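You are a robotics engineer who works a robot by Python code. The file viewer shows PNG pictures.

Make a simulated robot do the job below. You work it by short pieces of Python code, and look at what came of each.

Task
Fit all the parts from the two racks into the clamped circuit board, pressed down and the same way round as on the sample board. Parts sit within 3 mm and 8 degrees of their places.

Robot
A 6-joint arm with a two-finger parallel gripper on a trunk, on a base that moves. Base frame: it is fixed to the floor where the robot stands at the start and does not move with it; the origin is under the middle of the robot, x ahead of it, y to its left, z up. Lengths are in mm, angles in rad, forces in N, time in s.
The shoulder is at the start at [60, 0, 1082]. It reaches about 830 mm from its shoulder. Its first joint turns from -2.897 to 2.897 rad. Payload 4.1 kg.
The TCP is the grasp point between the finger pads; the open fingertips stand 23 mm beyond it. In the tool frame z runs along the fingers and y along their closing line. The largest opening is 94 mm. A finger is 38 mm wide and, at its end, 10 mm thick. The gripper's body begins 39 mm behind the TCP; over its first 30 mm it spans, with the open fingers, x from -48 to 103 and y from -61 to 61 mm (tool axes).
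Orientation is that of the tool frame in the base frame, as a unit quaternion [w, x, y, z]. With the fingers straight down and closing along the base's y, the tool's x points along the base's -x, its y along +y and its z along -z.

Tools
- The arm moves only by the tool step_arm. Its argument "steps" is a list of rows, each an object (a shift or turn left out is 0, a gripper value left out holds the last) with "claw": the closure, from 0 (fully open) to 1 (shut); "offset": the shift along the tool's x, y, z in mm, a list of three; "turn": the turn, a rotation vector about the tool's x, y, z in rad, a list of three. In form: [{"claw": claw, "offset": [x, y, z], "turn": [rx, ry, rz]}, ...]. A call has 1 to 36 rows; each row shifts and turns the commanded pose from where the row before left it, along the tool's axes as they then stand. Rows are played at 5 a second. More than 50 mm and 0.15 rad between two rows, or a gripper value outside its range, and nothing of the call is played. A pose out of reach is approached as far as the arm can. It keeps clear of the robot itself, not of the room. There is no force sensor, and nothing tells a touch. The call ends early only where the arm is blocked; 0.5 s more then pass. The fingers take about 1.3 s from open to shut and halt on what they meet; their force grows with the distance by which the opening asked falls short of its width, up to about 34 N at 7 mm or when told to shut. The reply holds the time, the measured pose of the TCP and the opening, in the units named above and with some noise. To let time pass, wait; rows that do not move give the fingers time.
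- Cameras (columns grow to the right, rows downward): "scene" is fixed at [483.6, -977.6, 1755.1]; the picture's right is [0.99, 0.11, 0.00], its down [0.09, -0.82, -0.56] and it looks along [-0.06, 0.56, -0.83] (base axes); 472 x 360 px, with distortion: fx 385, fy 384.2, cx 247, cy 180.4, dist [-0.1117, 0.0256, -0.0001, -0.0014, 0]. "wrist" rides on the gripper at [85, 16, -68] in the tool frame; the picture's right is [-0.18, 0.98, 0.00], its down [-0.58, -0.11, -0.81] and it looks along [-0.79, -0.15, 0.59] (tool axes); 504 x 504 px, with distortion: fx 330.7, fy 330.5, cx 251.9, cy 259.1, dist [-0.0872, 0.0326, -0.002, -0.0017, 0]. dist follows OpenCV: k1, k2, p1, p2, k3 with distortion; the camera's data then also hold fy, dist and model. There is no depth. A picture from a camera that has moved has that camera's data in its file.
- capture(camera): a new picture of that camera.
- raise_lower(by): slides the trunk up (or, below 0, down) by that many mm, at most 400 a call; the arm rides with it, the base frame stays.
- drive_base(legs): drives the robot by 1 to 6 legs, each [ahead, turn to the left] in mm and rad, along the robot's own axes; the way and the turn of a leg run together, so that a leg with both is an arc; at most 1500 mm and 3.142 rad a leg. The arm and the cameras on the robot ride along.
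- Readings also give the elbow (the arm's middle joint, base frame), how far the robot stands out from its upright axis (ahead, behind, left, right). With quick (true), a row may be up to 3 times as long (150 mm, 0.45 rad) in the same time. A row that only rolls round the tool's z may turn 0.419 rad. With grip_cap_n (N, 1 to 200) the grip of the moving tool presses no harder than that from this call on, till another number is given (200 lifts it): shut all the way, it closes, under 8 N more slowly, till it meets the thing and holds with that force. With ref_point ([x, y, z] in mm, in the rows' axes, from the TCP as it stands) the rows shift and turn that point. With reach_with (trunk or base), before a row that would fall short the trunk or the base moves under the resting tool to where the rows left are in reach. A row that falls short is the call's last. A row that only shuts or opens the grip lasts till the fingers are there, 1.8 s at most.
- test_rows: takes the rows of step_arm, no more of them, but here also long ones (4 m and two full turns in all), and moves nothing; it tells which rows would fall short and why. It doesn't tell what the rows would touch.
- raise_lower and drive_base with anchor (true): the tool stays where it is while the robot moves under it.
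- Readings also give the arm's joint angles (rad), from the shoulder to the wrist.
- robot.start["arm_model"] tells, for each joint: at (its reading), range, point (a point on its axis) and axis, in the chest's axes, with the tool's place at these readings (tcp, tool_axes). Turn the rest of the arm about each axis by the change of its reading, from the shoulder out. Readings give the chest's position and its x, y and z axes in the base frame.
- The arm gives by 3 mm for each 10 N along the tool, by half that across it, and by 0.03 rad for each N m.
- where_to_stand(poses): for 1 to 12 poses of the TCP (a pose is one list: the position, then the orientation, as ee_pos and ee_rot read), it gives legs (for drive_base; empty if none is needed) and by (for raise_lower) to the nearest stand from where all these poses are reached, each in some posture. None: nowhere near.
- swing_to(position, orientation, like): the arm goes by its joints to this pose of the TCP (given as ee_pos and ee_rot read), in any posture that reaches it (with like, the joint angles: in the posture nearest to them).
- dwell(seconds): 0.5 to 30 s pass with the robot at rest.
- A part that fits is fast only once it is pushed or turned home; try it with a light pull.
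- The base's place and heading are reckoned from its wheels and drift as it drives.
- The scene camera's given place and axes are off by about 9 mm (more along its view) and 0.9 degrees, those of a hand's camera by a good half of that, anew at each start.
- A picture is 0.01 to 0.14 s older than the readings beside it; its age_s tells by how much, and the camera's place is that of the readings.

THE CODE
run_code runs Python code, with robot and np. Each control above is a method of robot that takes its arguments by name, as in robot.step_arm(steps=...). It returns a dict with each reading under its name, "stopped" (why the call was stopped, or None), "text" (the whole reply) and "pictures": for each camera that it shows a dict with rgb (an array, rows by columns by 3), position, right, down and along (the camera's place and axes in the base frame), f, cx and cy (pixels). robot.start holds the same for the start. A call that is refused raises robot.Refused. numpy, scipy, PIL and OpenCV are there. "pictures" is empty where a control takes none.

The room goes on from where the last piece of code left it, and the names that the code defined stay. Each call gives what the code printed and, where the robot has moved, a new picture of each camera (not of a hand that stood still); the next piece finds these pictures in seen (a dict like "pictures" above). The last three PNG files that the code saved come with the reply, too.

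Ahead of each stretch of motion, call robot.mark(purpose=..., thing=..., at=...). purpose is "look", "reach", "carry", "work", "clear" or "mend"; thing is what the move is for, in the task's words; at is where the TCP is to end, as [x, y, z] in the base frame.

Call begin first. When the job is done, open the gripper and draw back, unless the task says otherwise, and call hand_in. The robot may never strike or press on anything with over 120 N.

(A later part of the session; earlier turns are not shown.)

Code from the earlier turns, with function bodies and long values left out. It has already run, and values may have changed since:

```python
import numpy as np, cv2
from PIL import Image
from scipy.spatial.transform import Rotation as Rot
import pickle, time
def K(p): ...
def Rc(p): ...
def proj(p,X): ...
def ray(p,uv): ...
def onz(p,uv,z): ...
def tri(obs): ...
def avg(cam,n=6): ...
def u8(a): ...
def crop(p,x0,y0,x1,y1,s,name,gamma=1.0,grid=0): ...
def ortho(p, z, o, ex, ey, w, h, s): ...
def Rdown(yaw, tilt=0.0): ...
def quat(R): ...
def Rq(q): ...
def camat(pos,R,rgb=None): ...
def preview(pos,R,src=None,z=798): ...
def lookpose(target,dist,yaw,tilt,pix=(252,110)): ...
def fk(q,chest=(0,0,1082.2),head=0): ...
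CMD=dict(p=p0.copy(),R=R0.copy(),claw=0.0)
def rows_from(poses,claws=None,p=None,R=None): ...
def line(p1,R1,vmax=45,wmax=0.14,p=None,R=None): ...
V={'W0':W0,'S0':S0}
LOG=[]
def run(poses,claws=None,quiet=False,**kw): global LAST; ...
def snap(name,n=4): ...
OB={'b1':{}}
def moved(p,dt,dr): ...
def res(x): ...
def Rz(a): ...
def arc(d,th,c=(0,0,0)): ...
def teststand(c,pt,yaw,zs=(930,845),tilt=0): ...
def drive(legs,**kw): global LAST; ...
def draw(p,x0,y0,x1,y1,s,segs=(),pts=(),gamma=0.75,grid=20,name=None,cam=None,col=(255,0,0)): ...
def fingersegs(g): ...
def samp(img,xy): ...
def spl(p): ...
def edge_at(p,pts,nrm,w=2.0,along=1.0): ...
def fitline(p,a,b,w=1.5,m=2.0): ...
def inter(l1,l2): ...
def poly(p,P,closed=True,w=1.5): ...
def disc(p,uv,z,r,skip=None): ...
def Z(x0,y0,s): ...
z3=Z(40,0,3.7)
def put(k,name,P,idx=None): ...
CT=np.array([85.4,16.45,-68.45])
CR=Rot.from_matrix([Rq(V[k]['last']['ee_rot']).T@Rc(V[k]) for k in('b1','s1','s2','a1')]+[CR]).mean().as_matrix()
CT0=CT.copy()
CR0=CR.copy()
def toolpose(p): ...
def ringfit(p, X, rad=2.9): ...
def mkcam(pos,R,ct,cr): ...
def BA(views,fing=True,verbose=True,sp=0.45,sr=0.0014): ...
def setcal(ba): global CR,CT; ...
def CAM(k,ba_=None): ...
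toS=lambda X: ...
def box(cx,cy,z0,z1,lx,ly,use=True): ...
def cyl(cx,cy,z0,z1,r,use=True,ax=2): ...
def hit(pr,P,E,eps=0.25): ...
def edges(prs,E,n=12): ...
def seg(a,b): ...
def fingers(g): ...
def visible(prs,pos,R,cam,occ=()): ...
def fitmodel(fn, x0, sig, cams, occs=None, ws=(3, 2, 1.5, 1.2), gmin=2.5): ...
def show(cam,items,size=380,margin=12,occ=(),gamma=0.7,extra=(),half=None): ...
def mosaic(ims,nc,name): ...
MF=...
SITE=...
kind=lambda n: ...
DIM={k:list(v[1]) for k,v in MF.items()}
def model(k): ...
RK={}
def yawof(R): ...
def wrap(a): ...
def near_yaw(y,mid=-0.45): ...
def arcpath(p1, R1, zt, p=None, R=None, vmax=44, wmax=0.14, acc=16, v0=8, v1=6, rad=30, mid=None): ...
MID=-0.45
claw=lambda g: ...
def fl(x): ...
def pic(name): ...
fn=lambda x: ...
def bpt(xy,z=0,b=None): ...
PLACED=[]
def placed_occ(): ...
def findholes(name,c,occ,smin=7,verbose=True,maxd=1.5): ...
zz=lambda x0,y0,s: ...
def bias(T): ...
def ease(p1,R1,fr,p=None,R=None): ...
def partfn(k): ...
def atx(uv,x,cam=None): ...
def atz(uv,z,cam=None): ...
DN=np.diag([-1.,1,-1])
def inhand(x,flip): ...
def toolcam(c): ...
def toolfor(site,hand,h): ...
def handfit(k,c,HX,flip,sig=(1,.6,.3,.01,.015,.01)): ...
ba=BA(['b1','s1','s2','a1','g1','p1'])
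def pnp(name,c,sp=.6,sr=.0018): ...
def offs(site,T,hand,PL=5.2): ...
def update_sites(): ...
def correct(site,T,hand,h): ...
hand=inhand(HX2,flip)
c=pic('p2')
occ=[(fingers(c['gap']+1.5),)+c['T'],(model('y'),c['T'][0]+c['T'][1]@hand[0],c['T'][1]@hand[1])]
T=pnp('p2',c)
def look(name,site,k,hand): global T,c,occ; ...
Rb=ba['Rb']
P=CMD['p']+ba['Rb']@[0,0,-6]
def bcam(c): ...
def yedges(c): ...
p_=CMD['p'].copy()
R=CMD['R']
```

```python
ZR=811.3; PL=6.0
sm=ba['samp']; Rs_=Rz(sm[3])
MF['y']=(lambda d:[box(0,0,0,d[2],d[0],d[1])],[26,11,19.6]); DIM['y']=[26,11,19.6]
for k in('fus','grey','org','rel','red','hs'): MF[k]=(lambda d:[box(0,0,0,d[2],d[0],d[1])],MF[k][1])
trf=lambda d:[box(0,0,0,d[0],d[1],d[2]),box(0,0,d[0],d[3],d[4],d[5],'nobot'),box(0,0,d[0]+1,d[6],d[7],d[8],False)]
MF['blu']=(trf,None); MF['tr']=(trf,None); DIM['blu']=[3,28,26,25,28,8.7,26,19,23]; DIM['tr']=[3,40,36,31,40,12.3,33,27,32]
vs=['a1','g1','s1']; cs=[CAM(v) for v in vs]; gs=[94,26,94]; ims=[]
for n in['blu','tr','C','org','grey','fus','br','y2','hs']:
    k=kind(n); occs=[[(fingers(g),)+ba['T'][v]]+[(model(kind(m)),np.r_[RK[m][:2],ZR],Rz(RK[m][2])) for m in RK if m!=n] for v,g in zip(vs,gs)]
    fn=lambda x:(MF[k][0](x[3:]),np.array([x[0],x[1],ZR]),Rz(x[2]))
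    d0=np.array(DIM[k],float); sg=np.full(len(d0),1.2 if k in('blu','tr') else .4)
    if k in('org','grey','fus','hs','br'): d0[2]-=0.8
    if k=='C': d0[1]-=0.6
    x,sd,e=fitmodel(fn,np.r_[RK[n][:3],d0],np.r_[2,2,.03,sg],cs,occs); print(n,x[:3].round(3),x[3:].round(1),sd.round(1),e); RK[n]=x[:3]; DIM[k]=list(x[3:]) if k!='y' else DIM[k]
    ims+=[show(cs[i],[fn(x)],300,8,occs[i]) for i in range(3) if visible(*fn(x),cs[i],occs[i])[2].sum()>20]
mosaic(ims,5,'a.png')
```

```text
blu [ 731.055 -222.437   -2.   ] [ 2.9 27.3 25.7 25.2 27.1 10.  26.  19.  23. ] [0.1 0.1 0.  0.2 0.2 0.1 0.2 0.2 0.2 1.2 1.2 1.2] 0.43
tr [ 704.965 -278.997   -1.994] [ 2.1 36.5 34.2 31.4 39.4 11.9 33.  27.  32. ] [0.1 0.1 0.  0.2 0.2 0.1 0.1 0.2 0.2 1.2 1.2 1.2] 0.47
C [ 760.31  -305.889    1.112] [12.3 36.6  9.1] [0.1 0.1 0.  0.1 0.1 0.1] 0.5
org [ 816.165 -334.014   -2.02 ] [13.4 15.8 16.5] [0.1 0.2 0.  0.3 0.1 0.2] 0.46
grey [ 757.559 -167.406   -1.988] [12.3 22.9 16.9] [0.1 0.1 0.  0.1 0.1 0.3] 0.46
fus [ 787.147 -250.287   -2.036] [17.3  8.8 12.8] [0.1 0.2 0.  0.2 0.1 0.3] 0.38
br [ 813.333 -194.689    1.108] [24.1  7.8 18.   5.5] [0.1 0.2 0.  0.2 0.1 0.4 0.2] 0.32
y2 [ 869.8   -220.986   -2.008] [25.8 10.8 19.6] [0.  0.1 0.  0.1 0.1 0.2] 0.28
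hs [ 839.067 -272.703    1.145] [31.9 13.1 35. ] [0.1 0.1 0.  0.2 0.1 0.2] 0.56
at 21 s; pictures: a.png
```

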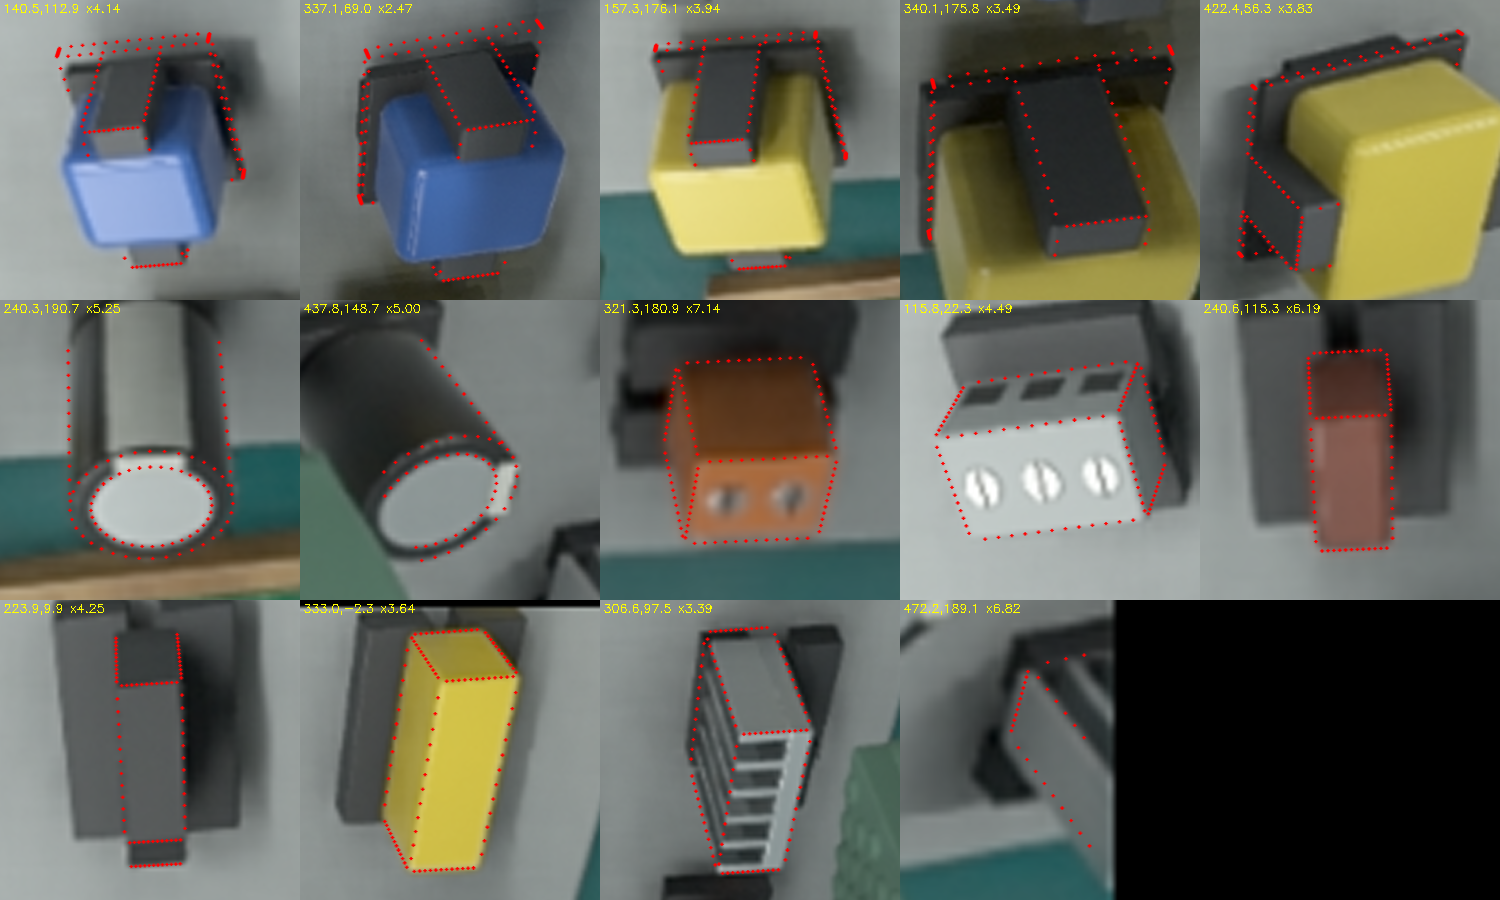

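```python
BP=np.array([-0.2,-2.15,1.5]); BR=Rot.from_rotvec([.0012,-.006,.002]).as_matrix(); SH=np.array([279.,-28.]); LASTDIR=1
def tang(p): d=p[:2]-SH; r=np.linalg.norm(d); return np.array([d[1],-d[0],0])/r,r     # direction of rising joint 1
def cmdfor(P,R,frm=None):
    frm=CMD['p'] if frm is None else frm; t,r=tang(P); sg=np.sign((P-frm)@t)
    return P-BP-sg*0.0017*r*t, BR.T@R
def fused(name,contact=False):
    p=V[name]; L=p['last']; T=toolpose(p); A=np.array(L['chest axes']); pf,Rf=fk(L['joint angles'],L['chest position'],np.arctan2(A[0,1],A[0,0]))
    z=[T[0][2],pf[2]+0.8,p['cmd'][0][2]+BP[2]]; w=np.array([1/.5**2,1/.45**2,1/.4**2]); print('z est',np.round(z,2))
    return np.r_[T[0][:2],w@z/w.sum()],Rot.from_matrix([T[1],T[1],Rf]).mean().as_matrix()
JOB={}
def graspose(n,flip,tip,xo):
    x=RK[n]; R=Rdown(near_yaw(x[2]+np.pi*flip,MID)); return np.array([x[0],x[1],ZR+tip+23])-xo*R[:,0],R
def release_rows(gap):
    # unload first, then open
    b=(T[0]-CMD['p']-BP)[2]; p=CMD['p']+[0,0,b]; ps=[(p,CMD['R'])] if b>1.5 else []
    p=ps[-1][0] if ps else CMD['p']; return ps+[(p,CMD['R'])],[None]*len(ps)+[claw(gap)]
def go_grasp(n,site,flip,tip,xo,gap,relgap,thing,zt=905,up=0):
    JOB.clear(); JOB.update(n=n,site=site,flip=flip,tip=tip,xo=xo,k=kind(n),thing=thing)
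    G,R=graspose(n,flip,tip,xo); P,Rc_=cmdfor(G+[0,0,up],R)
    ps,cl=release_rows(relgap) if relgap else ([],[])
    p=ps[-1][0] if ps else CMD['p']; path=arcpath(P,Rc_,zt,p=p,v0=6); cl2=[None]*len(path); cl2[[i for i,(q,_) in enumerate(path) if q[2]>min(zt-8,max(z[0][2] for z in path)-1)][0]]=claw(gap)
    t=robot.test_rows(steps=rows_from(ps+path))['text']; assert t.startswith('every'),t
    robot.mark(purpose='reach',thing=thing,at=fl(G)); print(len(ps+path),'rows')
    return run(ps+path,cl+cl2)
NP=[0]
def newname(pre): NP[0]+=1; return '%s%d_%s'%(pre,NP[0],JOB.get('n',''))
def measure_grasp(sg=None,gamma=.6,name=None):
    global c,T
    n,k,flip=JOB['n'],JOB['k'],JOB['flip']; name=name or newname('g'); c=pic(name) if name not in V else c; T=fused(name); c.update(mkcam(*T,CT,CR)); c['T']=T; JOB['gname']=name
    oc=[(fingers(c['gap']),)+T]; d0=np.array(DIM[k],float); sg=np.full(len(d0),.4) if sg is None else sg
    fn=lambda x:(MF[k][0](x[3:]),np.array([x[0],x[1],ZR]),Rz(x[2]))
    x,sd,e=fitmodel(fn,np.r_[RK[n][:3],d0],np.r_[1.5,1.5,.03,sg],[c],[oc],ws=(4,3,2,1.5,1.2))
    hp=(np.array([x[0],x[1],ZR])-T[0])@T[1]; rv=Rot.from_matrix(T[1].T@Rz(x[2])@(DN@Rz(np.pi*flip)).T).as_rotvec()
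    print('rack',x[:3].round(3),'d',(x[:3]-RK[n][:3]).round(2),'dims',x[3:].round(2),sd.round(2),e); print('in tool',hp.round(2),(rv*1e3).round(1))
    JOB.update(x=x,hp=hp,rv=rv,dims=list(x[3:]))
    Image.fromarray(show(c,[fn(x)],640,22,oc,gamma)).save('a.png')
DIM['org']=[13,16,16.5]
r=go_grasp('org','org',0,5,5,28,18,'orange terminal block')
measure_grasp()
```

```text
13 rows
t 24.7 stop None pos [813.2, -339.8, 840.0] err [-0.5 -2.5  2.2] [ 0.0035 -0.0022  0.0007] gap 28.0 q [0.346, 1.241, 0.0, 0.84, 0.0, 1.066, 1.497] chest [220.5, -19.8, 1081.6]
g1_org tool-cmd [-0.7 -2.4  2.1] [ 3.9 -2.8  0.2]
z est [839.86 839.36 839.3 ]
rack [ 814.873 -333.114   -2.024] d [-1.29  0.9  -0.  ] dims [12.9  15.97 15.78] [0.07 0.08 0.01 0.13 0.06 0.12] 0.39
in tool [ 6.73 -1.03 28.18] [-4.5 -0.9  1.9]
at 25 s; pictures: scene, wrist, a.png
```

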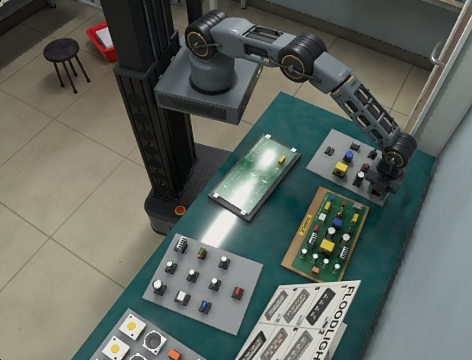

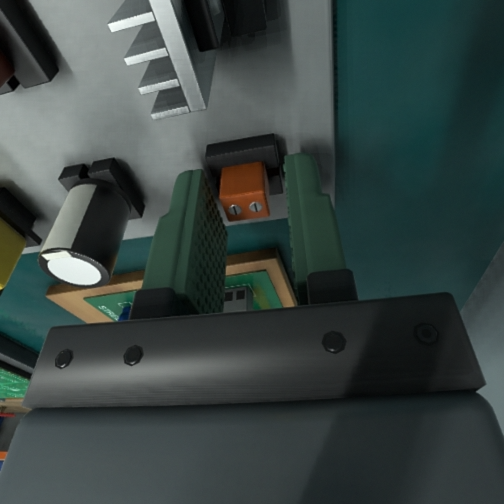

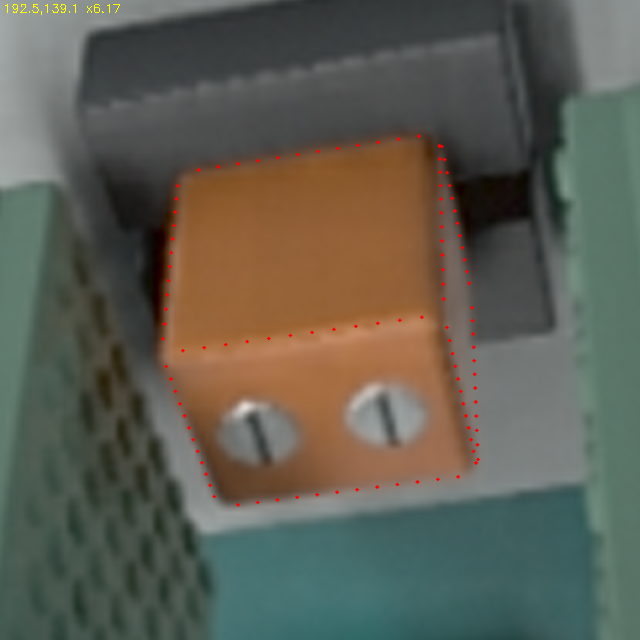

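```python
gn=JOB['gname']; q=zz(192.5,139.1,6.17); ca=CAM('a1')
for i,(a,b) in enumerate([((258,433),(1107,775)),((386,414),(1140,773))]):
    OB[gn]['Aos%d'%i],r1=disc(c,q(a)[0],ZR+16.2,2.3); OB['a1']['Aos%d'%i],r2=disc(ca,z3(b)[0],ZR+16.2,2.3); print(r1,r2)
OB[gn]['AC'],r1=disc(c,proj(c,ba['P']['AC'])[0],ba['P']['AC'][2],9.05); print(r1)
P1=ba['P']['Spcb.1']; u=proj(c,[P1+Rs_@[0,-25,0],P1,P1+Rs_@[25,0,0]]); qq=poly(c,u,False,w=2.5); OB[gn]['Spcb.1']=qq[1]; print(u[1],qq[1])
P1=ba['P']['Spcb.0']; u=proj(c,[P1+Rs_@[25,0,0],P1,P1+Rs_@[0,20,0]]); qq=poly(c,u,False,w=2.5); OB[gn]['Spcb.0']=qq[1]; print(u[1],qq[1])
ba2=BA(['b1','s1','s2','a1','g1','p1','p2','p7',gn]); print({n:X.round(2) for n,X in ba2['P'].items() if n[0]=='A'}); print(ba2['T'][gn][0],T[0])
draw(c,20,150,320,330,4,pts=list(OB[gn].values()),name='a.png')
```

```text
2.314796839526829 1.5929327029004765
2.2513655186257817 1.8198543009678518
8.96559195896942
[267.64508635 268.78099929] [265.81753683 268.45695049]
[ 82.73465876 297.51253355] [ 80.46929332 297.37450011]
cost 33.9 n 468 271
he [ 3.5415  0.8197 -3.2485  0.0021 -0.0047  0.0055] sd [0.5201 0.2646 0.6684 0.0011 0.0012 0.0015]
fg [ 18.4174  23.051  -28.1041  47.0519] sd [0.2545 0.2978 0.6417 0.2742]
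board [ 453.2252 -318.6933  822.62     -2.0584    0.       -0.0001] sd [0.5448 0.5359 0.703  0.0019 0.0009 0.0008]
samp [ 678.7451 -494.8833  808.3656   -1.9288] sd [0.3899 0.4993 0.7034 0.0019]
size [263.8563 124.1639] sd [0.5632 0.2979]
st0 [-2.2435 -0.7858  0.3208 -0.0001 -0.0001 -0.001 ] sd [0.9133 0.6723 0.4446 0.001  0.001  0.0017]
b1 [-0.01 -0.    0.18] [-0.3 -0.2 -0. ] rms 0.06 {}
s1 [-0.18  0.02 -0.29] [ 0.7  0.6 -0.3] rms 0.22 {}
s2 [0.25 0.27 0.25] [ 0.2 -0.2 -0.2] rms 0.08 {}
a1 [-0.4  -0.3   0.27] [-0.4  0.7 -0.7] rms 0.28 {'Bpcb.1': array([0.1, 0.9])}
g1 [-0.01 -0.06  0.01] [ 0.4  0.5 -0.2] rms 0.11 {}
p1 [-0.24 -0.34 -0.22] [-0.4  0.  -0.2] rms 0.06 {}
p2 [0.05 1.25 0.04] [1.  0.3 0.3] rms 0.05 {}
p7 [ 0.12 -0.78 -0.18] [-0.6 -0.5 -0.2] rms 0.03 {}
g1_org [ 0.42 -0.07 -0.06] [-0.6 -0.1  1.3] rms 0.36 {}
{'Ln': array([0.2, 0. ]), 'Lf': array([ 0. , -0.3]), 'Rn': array([-0.4,  0.4]), 'Rf': array([0.1, 0.4]), 'Lu': array([-1.3, -0.5]), 'Ru': array([ 0.6, -0.3])}
{'AC': array([ 760.44, -305.87,  848.25]), 'Aos0': array([ 812.12, -330.9 ,  828.9 ]), 'Aos1': array([ 819.09, -333.81,  829.13]), 'Ay1.0': array([ 674.58, -183.28,  830.45]), 'Ay1.1': array([ 684.41, -187.54,  830.91]), 'Ay1.2': array([ 672.7 , -211.46,  830.12]), 'Ay1.3': array([ 663.97, -206.39,  831.1 ])}
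[ 813.38965703 -339.76251644  839.80024052] [ 812.96577407 -339.69505985  839.46799589]
at 25 s; pictures: a.png
```

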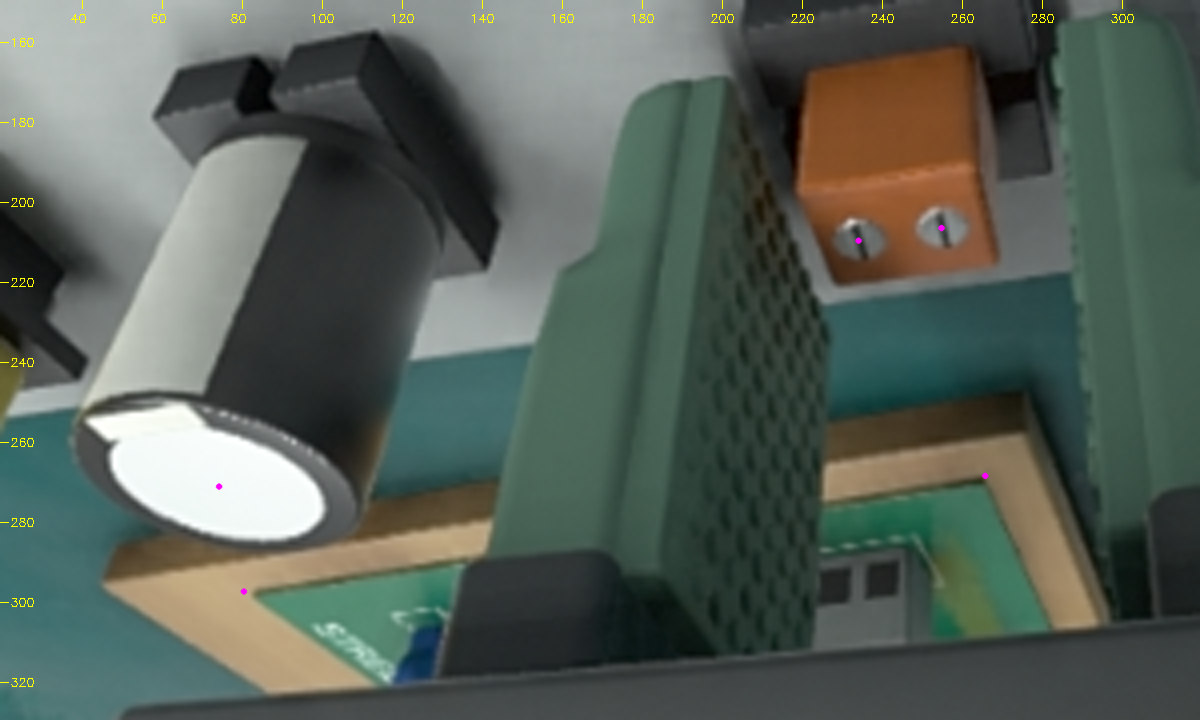

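```python
OB[gn]={'AC':OB[gn]['AC']}; del OB['a1']['Aos0'],OB['a1']['Aos1']
def los_shift(hp,dz):
    d=hp-CT; return hp+d/d[2]*dz
def carry(zt=None,h=8.3,yaw_in=0.0,y_in=-0.2,dy=0.0,dyaw=0.0):
    global c,T
    J=JOB; J['HX']=np.array([J['hp'][0],y_in,J['hp'][2],0,J['rv'][1],yaw_in]); hand=inhand(J['HX'],J['flip'])
    P,R=toolfor(J['site'],hand,h); Pc,Rc_=cmdfor(P,R); zt=zt or 866+J['hp'][2]
    p=CMD['p']+dy*CMD['R'][:,1]; R0_=Rz(dyaw)@CMD['R']; ps=([(p,R0_)] if dy or dyaw else [])+[(p,R0_)]; cl=[None]*(len(ps)-1)+[1.0]
    path=arcpath(Pc,Rc_,zt,p=p,R=R0_,v0=4)
    t=robot.test_rows(steps=rows_from(ps+path))['text']; assert t.startswith('every'),t
    robot.mark(purpose='carry',thing=J['thing'],at=fl(toolfor(J['site'],hand,0)[0])); print(len(ps+path),'rows')
    run(ps+path,cl+[None]*len(path)); check()
def mdl(): return MF[JOB['k']][0](JOB['dims'])
def check(gamma=.6,fit=True,size=640):
    global c,T,occ
    J=JOB; name=newname('p'); c=pic(name); t=toolcam(c); oc=[(fingers(c['gap']+3.0),np.zeros(3),np.eye(3))]
    fn=lambda x:(mdl(),)+inhand(x,J['flip'])
    x,sd,e=fitmodel(fn,J['HX'],(1,.6,.05,.004,.004,.004),[t],[oc]); print('hand fit - assumed',(x-J['HX'])[:3].round(2),((x-J['HX'])[3:]*1e3).round(1),sd[:2].round(2),e); J['HXfit']=x
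    hand=inhand(J['HX'],J['flip'])
    occ=[(fingers(c['gap']+1.5),)+c['T'],(mdl(),c['T'][0]+c['T'][1]@hand[0],c['T'][1]@hand[1])]+placed_occ()
    findholes(name,c,occ,verbose=False); T=pnp(name,c); V[name]['Tv']=T; J['off']=offs(J['site'],T,hand,PL); b=bias(T); print('bias',b[0].round(2),(Rot.from_matrix(b[1]).as_rotvec()*1e3).round(1))
    Image.fromarray(show(t,[fn(J['HX'])],size,26,oc,gamma)).save('a.png')
JOB['hp']=los_shift(JOB['hp'],0.2); print(JOB['hp'])
carry()
```

```text
[ 6.56389845 -1.06488428 28.37892141]
16 rows
t 29.3 stop None pos [396.5, -428.2, 858.4] err [ 0.8 -2.   0.7] [-0.0007 -0.0037  0.0028] gap 14.8 q [1.101, 0.646, 0.0, 1.979, -0.003, 0.517, 0.78] chest [220.4, -19.9, 1081.7]
p2_org tool-cmd [ 0.6 -1.1  0.3] [-0.2 -4.1  3.2]
hand fit - assumed [ 0.91  0.18 -0.  ] [-0.9  0.4  1.5] [0.08 0.08] 0.46
pnp n 10 [ 0.41 -0.04 -0.02] [-1.1 -0.8 -0.1] rms px 0.19
org origin off [-1.85  1.09  7.08] tips off [-1.83  1.09  1.08] rot mrad [ 0.2 -2.8  1.1]
bias [ 0.99 -1.15  0.3 ] [-1.4 -4.9  3.1]
at 29 s; pictures: scene, wrist, a.png
```

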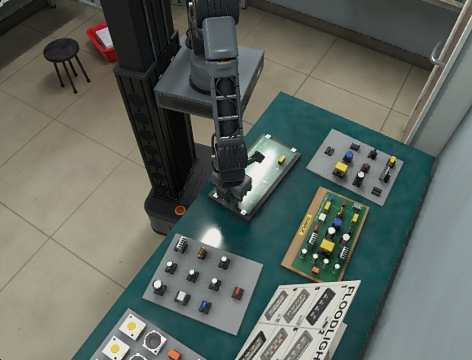

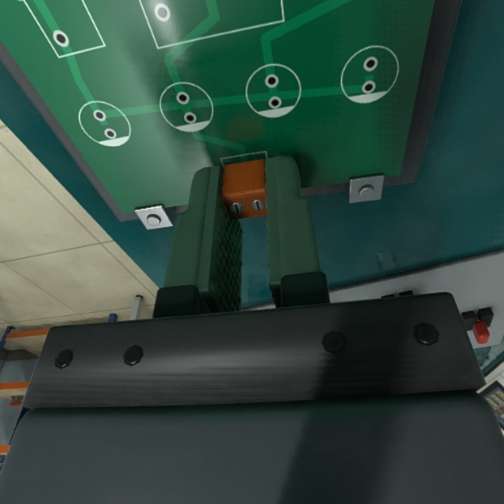

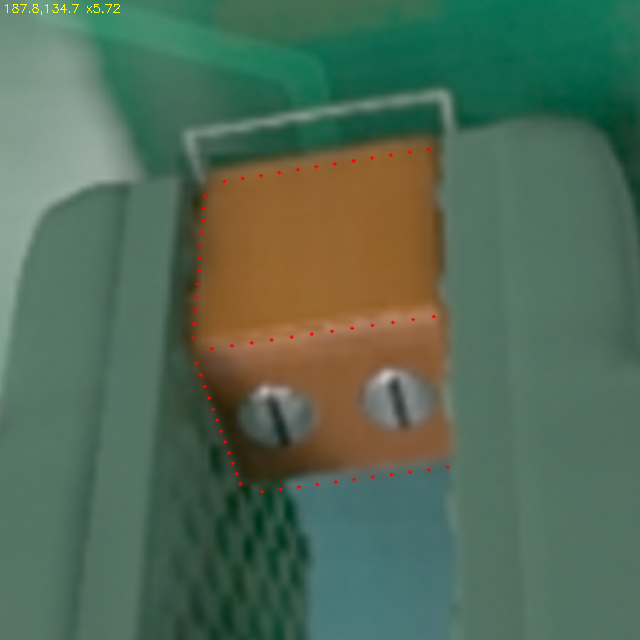

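```python
tg=mkcam(np.zeros(3),np.eye(3),CT,CR); tg['rgb']=V[gn]['rgb']; tg['spl']=spl(V[gn]); tp=toolcam(c)
zt=28.38-16.2
for t,U in[(tg,zz(192.5,139.1,6.17)((258,433),(386,414))),(tp,zz(187.8,134.7,5.72)((276,416),(398,399)))]:
    D=[disc(t,u,zt,2.3) for u in U]; X=[onz(t,d[0],zt)[0] for d in D]; print([x.round(2) for x in X],np.linalg.norm(X[0]-X[1]).round(3),[round(d[1],3) for d in D])
pn=[k for k in V if k.startswith('p2_')][0]
for n,uv in OB[pn].items(): print(n,(proj(c,bpt(ba['holes'][n[1:]]))[0]-uv).round(2),end=' ')
ba2=BA(['b1','s1','s2','a1','g1','p1','p2','p7',gn,pn])
print(ba2['T'][pn][0]-V[pn]['cmd'][0])
```

```text
[array([ 6.12, -5.29, 12.18]), array([ 6.28,  2.32, 12.18])] 7.607 [np.float64(2.312), np.float64(2.256)]
[array([ 6.99, -4.35, 12.18]), array([ 6.99,  3.33, 12.18])] 7.684 [np.float64(2.351), np.float64(2.133)]
Bc1.0 [0.11 0.11] Bc1.1 [ 0.21 -0.05] Bc2.0 [0.29 0.15] Bc2.1 [ 0.07 -0.03] Bc3.0 [0.01 0.19] Bc3.1 [-0.07 -0.27] Bc4.0 [0.12 0.35] Bc4.1 [-0.74 -0.04] Bhs1.0 [-0.09 -0.1 ] Btr.0 [-0.25 -0.17] cost 31.0 n 482 271
he [ 3.513   0.8878 -3.1969  0.0021 -0.0049  0.0063] sd [0.511  0.2471 0.6623 0.0011 0.0011 0.0012]
fg [ 18.4112  23.0495 -28.0818  47.0412] sd [0.2535 0.2978 0.6397 0.2718]
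board [ 453.138  -318.6169  822.5616   -2.059    -0.0001    0.0001] sd [0.4633 0.4989 0.6969 0.0016 0.0009 0.0008]
samp [ 678.8093 -495.1717  808.2882   -1.9299] sd [0.3971 0.4961 0.7355 0.0018]
size [263.7931 124.1511] sd [0.5003 0.3057]
st0 [-2.3974 -0.768   0.2984  0.0001 -0.0002 -0.0007] sd [0.866  0.6418 0.418  0.001  0.001  0.0017]
b1 [-0.01 -0.    0.17] [ 0.1 -0.3 -0. ] rms 0.08 {}
s1 [-0.2   0.04 -0.22] [ 0.6  0.5 -0. ] rms 0.17 {}
s2 [0.29 0.2  0.27] [ 0.1 -0.3 -0.1] rms 0.08 {}
a1 [-0.22 -0.21  0.3 ] [-0.4  0.8 -0.1] rms 0.29 {'Bpcb.1': array([0.1, 0.9])}
g1 [ 0.1  -0.05 -0.02] [0.4 0.7 0.1] rms 0.11 {}
p1 [-0.25 -0.3  -0.23] [-0.4  0.1 -0. ] rms 0.06 {}
p2 [0.04 1.28 0.03] [1.1 0.3 0.4] rms 0.05 {}
p7 [ 0.1  -0.74 -0.18] [-0.6 -0.5 -0.1] rms 0.03 {}
g1_org [ 0.05 -0.06 -0.05] [-0. -0.  0.] rms 0.02 {}
p2_org [ 0.11 -0.15 -0.07] [-0.3 -0.3 -0.5] rms 0.03 {}
{'Ln': array([0.2, 0.1]), 'Lf': array([ 0.1, -0.2]), 'Rn': array([-0.4,  0.3]), 'Rf': array([0.1, 0.3]), 'Lu': array([-1.3, -0.4]), 'Ru': array([ 0.5, -0.3])}
[ 0.68158772 -1.26575852  0.25691979]
at 29 s; pictures: none, as the robot has not moved
```

```python
ba=ba2; setcal(ba); update_sites(); Rb=ba['Rb']
T=ba['T'][pn]; JOB['HX']=JOB['HXfit'].copy(); JOB['HX'][3]=0; JOB['HX'][5]=0
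def adjust(h=7.0,n=2,gain=1.0,show_=True):
    J=JOB; hand=inhand(J['HX'],J['flip']); offs(J['site'],T,hand,PL); P,R=correct(J['site'],T,hand,h); p=CMD['p']; d=P-p; d[:2]*=gain
    rv=Rot.from_matrix(CMD['R'].T@R).as_rotvec()
    run([(p+d*k/n,CMD['R']@Rot.from_rotvec(rv*k/n).as_matrix()) for k in range(1,n+1)]); check()
adjust(7.0,3)
```

```text
org origin off [-2.66  1.26  6.95] tips off [-2.65  1.26  0.95] rot mrad [-0.5 -1.6  1.2]
t 30.8 stop None pos [394.0, -430.7, 858.7] err [ 0.7 -2.8  1. ] [-0.0019 -0.0025  0.004 ] gap 14.8 q [1.11, 0.646, 0.0, 1.972, -0.003, 0.522, 0.77] chest [220.2, -19.9, 1081.7]
p3_org tool-cmd [ 0.4 -1.8  1.2] [-1.8 -2.9  4.8]
hand fit - assumed [-0.01  0.02 -0.01] [-1.3  0.7  1.5] [0.08 0.08] 0.47
pnp n 9 [-0.4  -0.41 -0.23] [-0.3 -0.1 -0.8] rms px 0.04
org origin off [ 1.15 -0.17  7.65] tips off [ 1.16 -0.17  1.65] rot mrad [-0.5 -2.   1.2]
bias [ 0.04 -2.16  0.93] [-2.1 -3.   3.9]
at 31 s; pictures: scene, wrist, a.png
```

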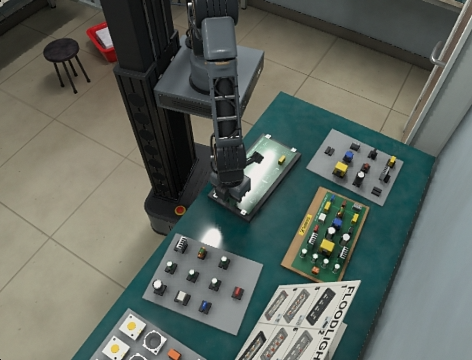

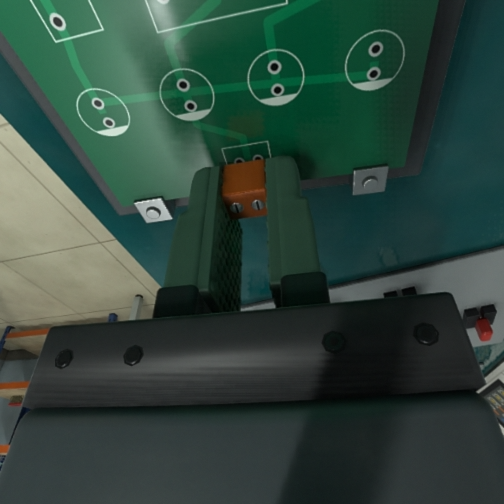

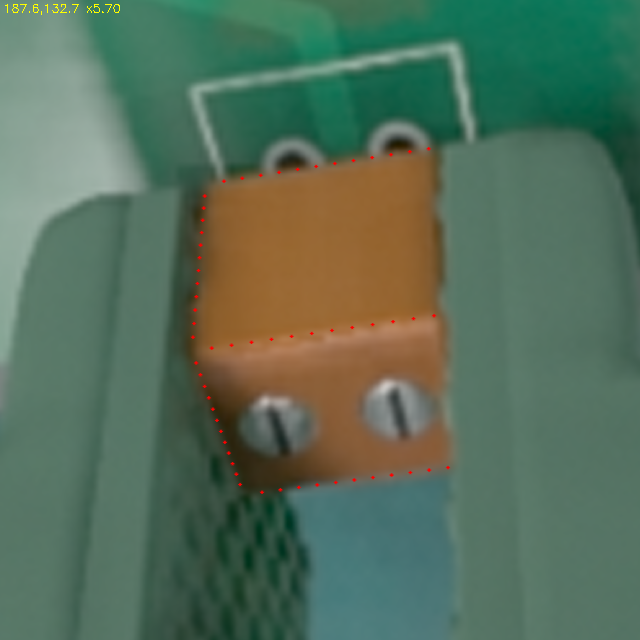

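```python
LAST=robot.dwell(seconds=0.5); print(LAST['t'],LAST['ee_pos'],LAST['joint angles'],LAST['chest position']); check()
```

```text
31.3 [394.0, -430.7, 858.6] [1.11, 0.648, 0.0, 1.972, -0.003, 0.522, 0.77] [220.3, -19.9, 1081.7]
p4_org tool-cmd [ 0.5 -1.7  1.1] [-1.6 -2.7  4.8]
hand fit - assumed [-0.01  0.07 -0.01] [-1.2  0.8  1.6] [0.08 0.08] 0.48
pnp n 9 [-0.39 -0.44 -0.25] [-0.3 -0.  -0.8] rms px 0.04
org origin off [ 1.1  -0.14  7.53] tips off [ 1.11 -0.15  1.53] rot mrad [-0.8 -1.9  1.3]
bias [ 0.1  -2.13  0.8 ] [-1.9 -2.7  4. ]
at 31 s; pictures: scene, wrist, a.png
```

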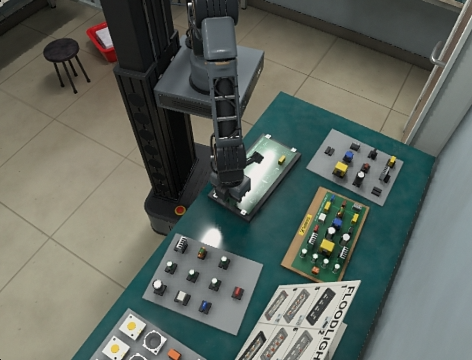

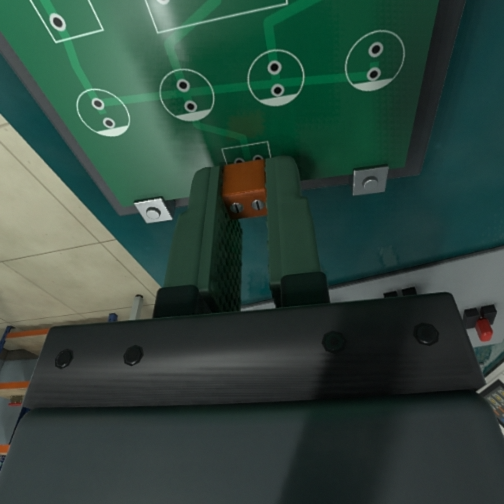

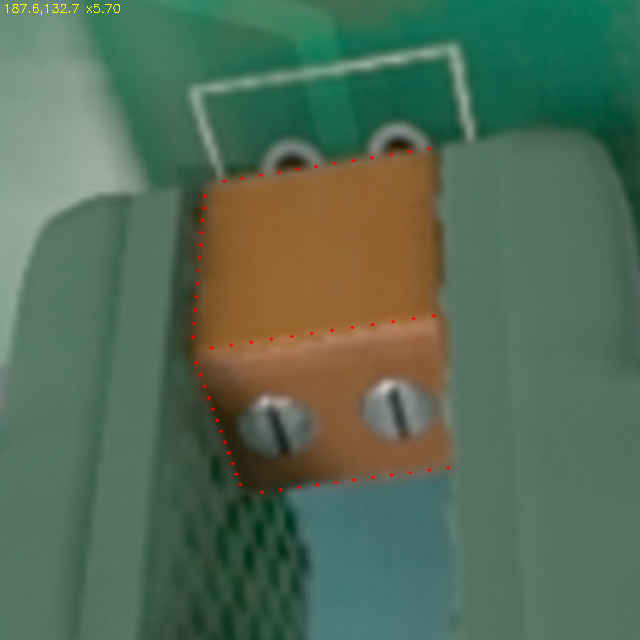

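```python
def insert(dx,dy,depth=4.5):
    # depth: commanded travel past first pin contact
    h=JOB['off'][0][2]-PL; p=CMD['p'].copy(); R=CMD['R']; Rb=ba['Rb']; z0=-max(0,h-0.9)*0.6
    D=([(dx*.5,dy*.5,z0*.5),(dx,dy,z0)] if np.hypot(dx,dy)>.15 else [])+[(dx,dy,-h-0.3),(dx,dy,-h-depth*.5),(dx,dy,-h-depth)]
    run([(p+Rb@np.array(d),R) for d in D]); check()
insert(-0.7,0.1)
```

```text
t 32.5 stop None pos [394.1, -429.7, 851.2] err [ 0.3 -2.3 -0.5] [-0.0019 -0.0025  0.004 ] gap 14.8 q [1.108, 0.663, 0.0, 1.969, -0.003, 0.508, 0.771] chest [220.3, -19.9, 1081.6]
p5_org tool-cmd [ 0.2 -2.2  0.8] [-1.4 -3.3  4.4]
hand fit - assumed [-0.01  0.15 -0.  ] [-1.   0.7  1.1] [0.08 0.08] 0.48
pnp n 9 [ 0.06 -0.19 -0.11] [-0.1  0.1 -0.3] rms px 0.03
org origin off [0.59 0.23 1.35] tips off [ 0.59  0.23 -4.65] rot mrad [-0.6 -1.3  1.4]
bias [ 0.24 -2.44  0.65] [-1.5 -3.2  4.1]
at 33 s; pictures: scene, wrist, a.png
```

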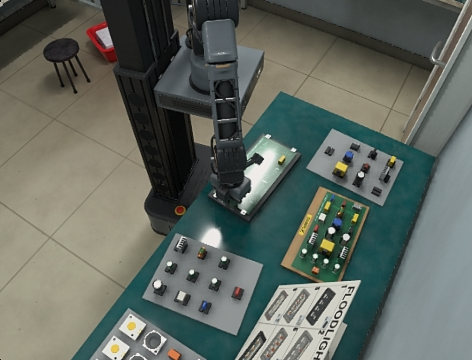

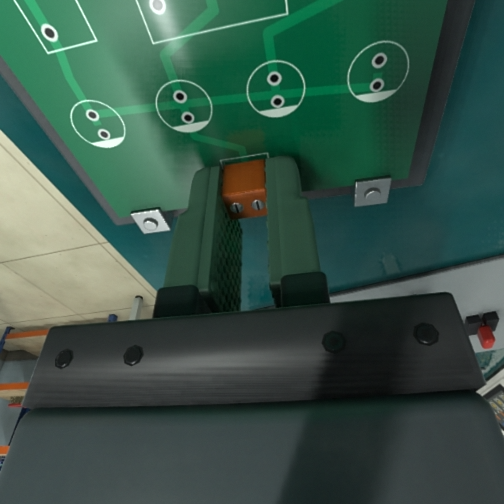

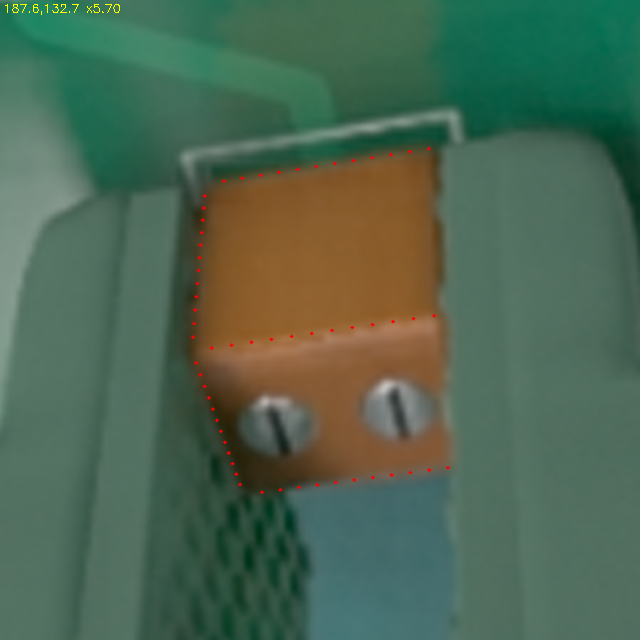

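```python
def press(over=6.8):
    h=JOB['off'][0][2]; b=max(0,(T[0]-CMD['p'])[2]-1.2); d=h+over-b; p=CMD['p'].copy(); R=CMD['R']
    robot.mark(purpose='work',thing=JOB['thing'],at=fl(toolfor(JOB['site'],inhand(JOB['HX'],JOB['flip']),0)[0]))
    run([(p-[0,0,d*f],R) for f in(.45,.85,1)]); check()
press()
```

```text
t 33.3 stop None pos [395.3, -430.8, 851.4] err [ 1.5 -3.4  7.9] [ 0.0008 -0.0032  0.0068] gap 14.8 q [1.11, 0.67, 0.0, 1.963, 0.0, 0.506, 0.768] chest [218.2, -18.9, 1082.0]
p6_org tool-cmd [ 0.7 -3.4  7.4] [ 0.2 -4.   6.1]
hand fit - assumed [-0.03  0.14 -0.  ] [-1.3  0.3  1.4] [0.08 0.07] 0.46
pnp n 9 [-0.62  0.86 -0.26] [-0.4 -0.5 -1.9] rms px 0.03
org origin off [ 0.76  0.13 -0.31] tips off [ 0.75  0.13 -6.31] rot mrad [-0.   0.3  1.5]
bias [ 0.03 -2.58  7.13] [-0.3 -4.5  4.2]
at 33 s; pictures: scene, wrist, a.png
```

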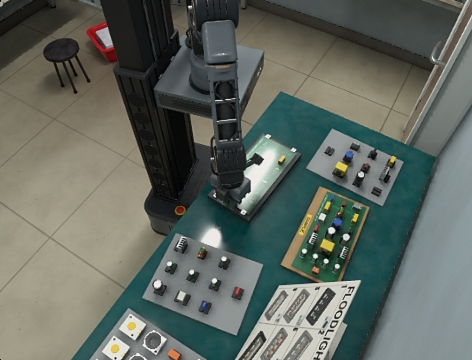

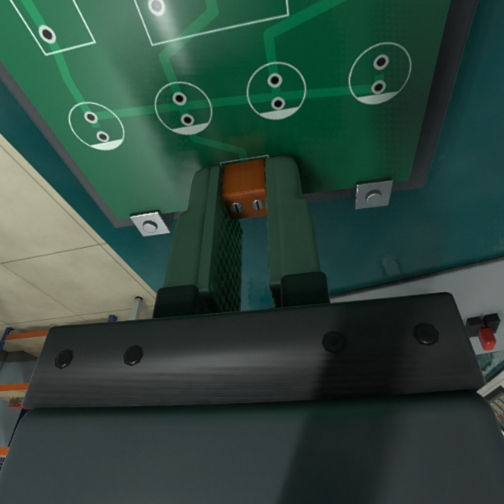

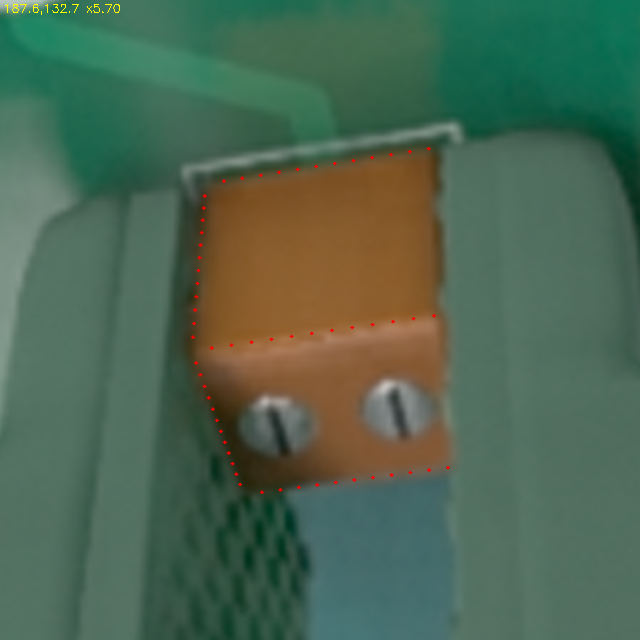

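```python
def done():
    PLACED.append(JOB['site']); DIM[JOB['k']]=JOB['dims']; print('placed',PLACED)
done()
BP=np.array([0.0,-2.0,1.3])
def cmdfor(P,R,frm=None): return P-BP, BR.T@R
_arc=arcpath
def arcpath2(p1,R1,zt,p=None,R=None,v0=6,tail=(2.5,0.8,0.0)):
    # flowing path whose last rows slow down gently
    ps=_arc(np.array(p1)+[0,0,tail[0]],R1,zt,p=p,R=R,v0=v0,v1=4)
    return ps+[(np.array(p1)+[0,0,t],R1) for t in tail[1:]]
arcpath=arcpath2
DIM['tr']=[2.5,32,34,31.4,39.6,12,33,27,32]
r=go_grasp('tr','tr',0,13,0,46,23,'yellow transformer')
measure_grasp(sg=np.array([1,2,1,.4,.5,.4,.1,.1,.1]))
```

```text
placed ['y2', 'org']
17 rows
t 37.3 stop None pos [705.6, -279.0, 848.1] err [ 0.6 -2.   2.1] [ 0.0062 -0.0027  0.0008] gap 45.9 q [0.351, 0.834, 0.0, 1.628, 0.005, 0.682, 1.463] chest [218.6, -19.5, 1082.6]
g7_tr tool-cmd [ 0.4 -2.2  2.2] [ 7.1 -3.2  0.8]
z est [848.24 850.13 847.3 ]
rack [ 704.58  -278.65    -2.012] d [-0.39  0.35 -0.02] dims [ 3.43 33.56 35.74 31.58 39.28 11.74 33.   27.   32.  ] [0.14 0.26 0.   0.19 0.58 0.09 0.26 0.24 0.14 0.1  0.1  0.1 ] 0.5
in tool [-0.02 -0.82 37.17] [-4.1 -3.9 16. ]
at 37 s; pictures: scene, wrist, a.png
```

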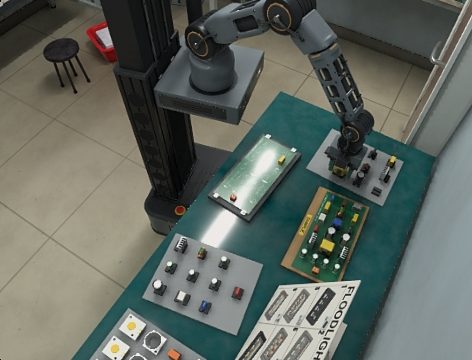

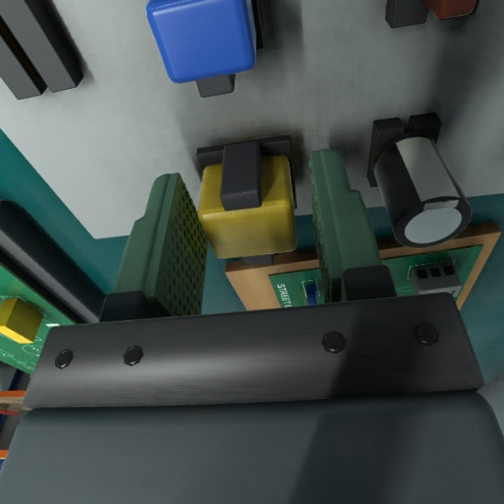

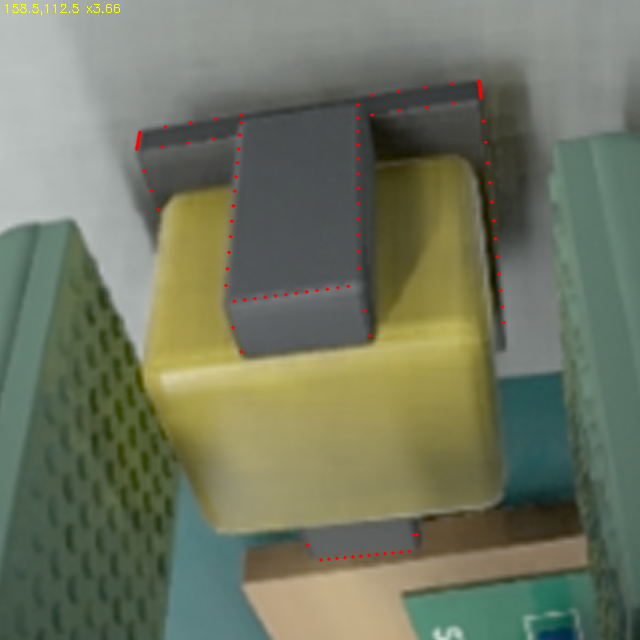

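```python
def fkread(L):
    A=np.array(L['chest axes']).T; u,_,v=np.linalg.svd(A); A=u@v; pf,Rf=fk(L['joint angles'],(0,0,0),0); return A@pf+np.array(L['chest position']),A@Rf
print(fkread(V[JOB['gname']]['last'])[0],V[JOB['gname']]['last']['chest axes'])
MF['rail']=(lambda d:[box(0,s_*(d[1]/2+d[2]/2),-d[3],0,d[0],d[2]) for s_ in(-1,1)],None)
def jointfit(objs,views,zr,szr=.3,ws=(3,2,1.5,1.2),verbose=True):
    # objs: name->dict(k,x(3),d,sd,views); views: name->dict(T,sp,sr,gap)
    idx={};x0=[];sg=[]
    def add(n,v,s_): idx[n]=np.arange(len(x0),len(x0)+len(v)); x0.extend(v); sg.extend(s_)
    add('zr',[zr],[szr])
    for n,o in objs.items(): add(n,np.r_[o['x'],o['d']],np.r_[2,2,.04,o['sd']])
    for v,w in views.items(): add('v'+v,np.zeros(6),[w['sp']]*3+[w['sr']]*3)
    x0=np.array(x0,float); sg=np.array(sg,float); x=x0.copy()
    def ob(n,x): a=x[idx[n]]; return MF[objs[n]['k']][0](a[3:]),np.array([a[0],a[1],x[0]]),Rz(a[2])
    def tl(v,x): d=x[idx['v'+v]]; T=views[v]['T']; return T[0]+d[:3],Rot.from_rotvec(d[3:]).as_matrix()@T[1]
    def cm(v,x): c=mkcam(*tl(v,x),CT,CR); c['rgb']=V[v]['rgb']; c['spl']=spl(V[v]); return c
    for w in ws:
        M=[]
        for v in views:
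            cam=cm(v,x); here=[n for n in objs if v in objs[n]['views']]
            for n in here:
                prs,pos,R=ob(n,x)
                if ((pos-cam['position'])@Rc(cam))[2]<25 or np.linalg.norm(onz(cam,proj(cam,pos),pos[2])[0]-pos)>2: continue
                oc=[(fingers(views[v]['gap']+1),)+tl(v,x)]+[ob(m,x) for m in here if m!=n and np.linalg.norm(x[idx[m][:2]]-pos[:2])<95]
                P,Tn,F=visible(prs,pos,R,cam,oc); I=np.where(F)[0]
                if len(I)<6: continue
                W=pos+P[I]@R.T; uv=proj(cam,W); tn=proj(cam,W+0.2*Tn[I]@R.T)-uv; ln=np.linalg.norm(tn,axis=1); tn/=ln[:,None]; nr=np.c_[-tn[:,1],tn[:,0]]
                q,g=edge_at(cam,uv,nr,w,0.7); ok=(g>2.5)&(ln>0.03)
                if ok.sum()>3: M.append((v,n,I[ok],q[ok],nr[ok],np.clip(g[ok]/15,.25,1)))
        def rr(m,x):
            v,n,I,q,nr,wt=m; cam=mkcam(*tl(v,x),CT,CR); prs,pos,R=ob(n,x); P=edges(prs,(cam['position']-pos)@R)[0][I]; return ((proj(cam,pos+P@R.T)-q)*nr).sum(1)/(0.25*w)
        for it in range(3):
            A=np.diag(1/sg**2); b=-(x-x0)/sg**2
            for m in M:
                e=rr(m,x); cols=np.r_[0,idx[m[1]],idx['v'+m[0]]]; J=[]
                for j in cols: y=x.copy(); h=sg[j]*1e-3; y[j]+=h; J.append((rr(m,y)-e)/h)
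                J=np.array(J).T; wt=(m[5]*.45)**2/(1+e*e); A[np.ix_(cols,cols)]+=J.T@(J*wt[:,None]); b[cols]-=J.T@(wt*e)
            x=x+np.linalg.solve(A,b)
    sd=np.sqrt(np.diag(np.linalg.inv(A)))
    if verbose:
        print('ZR',x[0].round(2),sd[0].round(2))
        for v in views: print(' ',v,x[idx['v'+v]][:3].round(2),(x[idx['v'+v]][3:]*1e3).round(1),'sd z',sd[idx['v'+v]][2].round(2),[m[1] for m in M if m[0]==v])
    return dict(zr=x[0],ob={n:x[idx[n]] for n in objs},T={v:tl(v,x) for v in views},cam={v:cm(v,x) for v in views},item={n:ob(n,x) for n in objs},M=M)
RV={v:dict(T=ba['T'][v],sp=.15,sr=.0005,gap=g) for v,g in[('s1',94),('a1',94),('g1',26)]}
RV['g1_org']=dict(T=toolpose(V['g1_org']),sp=.5,sr=.0012,gap=28); RV['g7_tr']=dict(T=toolpose(V['g7_tr']),sp=.5,sr=.0012,gap=46)
DIM['blu']=[3.3,22.5,25.7,25.2,27.1,10,26,19,23]; DIM['tr']=JOB['dims']; DIM['C']=[12.3,36.6,9.05]
ALLV=lambda:set(RV)
GONE={'y1':['s1','a1','g1'],'org':['s1','a1','g1','g1_org']}
def rackobjs():
    O={}
    for n,x in RK.items():
        k=kind(n); sd=np.full(len(DIM[k]),.5)
        if k in('blu','tr'): sd=np.array([1,1.5,1,.6,.6,.5,.01,.01,.01])
        O[n]=dict(k=k,x=x[:3],d=DIM[k],sd=sd,views=GONE.get(n,ALLV()))
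    for n,(x,d) in RAIL.items(): O['R'+n]=dict(k='rail',x=x,d=d,sd=np.array([1,.6,.6,.6]),views=ALLV())
    return O
RAIL={n:(RK[n][:3].copy(),[L,4.2,9,8]) for n,L in dict(y1=32,y2=32,fus=24,br=30,C=22).items()}
RAIL['org']=(RK['org'][:3]+[0,0,np.pi/2],[22,4.2,9,8])
t0=time.time(); jf=jointfit(rackobjs(),RV,ZR,.5,ws=(4,3,2,1.5,1.2)); print(time.time()-t0)
for n,x in jf['ob'].items(): print(n,x.round(2))
def overlay(v,name='a.png',s=2.6):
    cam=jf['cam'][v]; a=draw(cam,0,0,504,330,s,gamma=.6)
    for m in jf['M']:
        if m[0]!=v: continue
        prs,pos,R=jf['item'][m[1]]; P=edges(prs,(cam['position']-pos)@R)[0][m[2]]
        for q in proj(cam,pos+P@R.T): cv2.circle(a,tuple(int(z) for z in np.round(((q+.5)*s-.5)*16)),18,(255,0,0),-1,cv2.LINE_AA,4)
    Image.fromarray(a).save(name)
overlay('g7_tr'); Tj=jf['T']['g7_tr']; print('in tool',((jf['item']['tr'][1]-Tj[0])@Tj[1]).round(2),Tj[0])
```

```text
[ 704.69594015 -280.52725179  849.33349399] [[0.9839, -0.179, 0.0], [0.179, 0.9839, 0.0], [0.0, 0.0, 1.0]]
ZR 811.07 0.17
  s1 [-0.1   0.02 -0.07] [0.  0.3 0.2] sd z 0.14 ['hs', 'tr', 'C', 'Rfus', 'RC']
  a1 [-0.08 -0.06 -0.12] [ 0.2  0.1 -0.1] sd z 0.12 ['grey', 'br', 'y2', 'y1', 'blu', 'fus', 'hs', 'tr', 'C', 'org', 'Ry1', 'Ry2', 'Rfus', 'Rbr', 'RC', 'Rorg']
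  g1 [0.18 0.08 0.18] [-0.1 -0.3  0.3] sd z 0.12 ['y1', 'blu', 'tr', 'C', 'Ry1', 'RC']
  g1_org [0.35 0.02 0.09] [-0.1 -0.2 -0.6] sd z 0.17 ['fus', 'hs', 'tr', 'C', 'org', 'Rfus', 'RC', 'Rorg']
  g7_tr [-0.15 -0.45  0.22] [-1.3  0.1 -0.1] sd z 0.13 ['blu', 'fus', 'tr', 'C', 'Ry1', 'Rfus', 'RC']
9.420315504074097
grey [ 757.39 -167.53   -1.99   12.17   22.76   17.05]
br [ 813.12 -194.95    1.11   24.15    7.82   18.05    5.65]
y2 [ 869.62 -221.22   -2.01   25.78   10.79   19.6 ]
y1 [ 674.17 -197.15   -2.02   25.9    10.44   19.65]
blu [ 730.59 -223.43   -2.      0.66   22.64   25.66   24.53   27.47    9.13   26.     19.     23.  ]
fus [ 787.03 -250.35   -2.03   17.16    8.56   13.19]
hs [ 838.89 -273.33    1.15   32.12   13.23   34.69]
tr [ 704.22 -279.37   -2.01    3.28   33.72   35.94   31.46   39.36   11.79   33.     27.     32.  ]
C [ 760.18 -305.77    1.11   12.15   36.91    9.02]
org [ 816.16 -334.14   -2.01   12.93   15.86   15.95]
Ry1 [ 675.24 -195.32   -2.01   31.63    4.07    9.56    8.01]
Ry2 [ 870.55 -219.33   -2.01   31.77    4.45    9.5     7.97]
Rfus [ 787.11 -249.83   -2.02   26.01    4.15    9.62    7.66]
Rbr [ 813.38 -194.46    1.13   27.69    4.27    9.52    7.92]
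RC [ 760.43 -305.85    1.12   26.18    4.06    9.66    7.41]
Rorg [ 815.84 -333.06   -0.45   24.89    4.1     9.54    7.49]
in tool [-0.32 -0.88 37.39] [ 705.26160604 -279.61269481  848.45467238]
at 37 s; pictures: a.png
```

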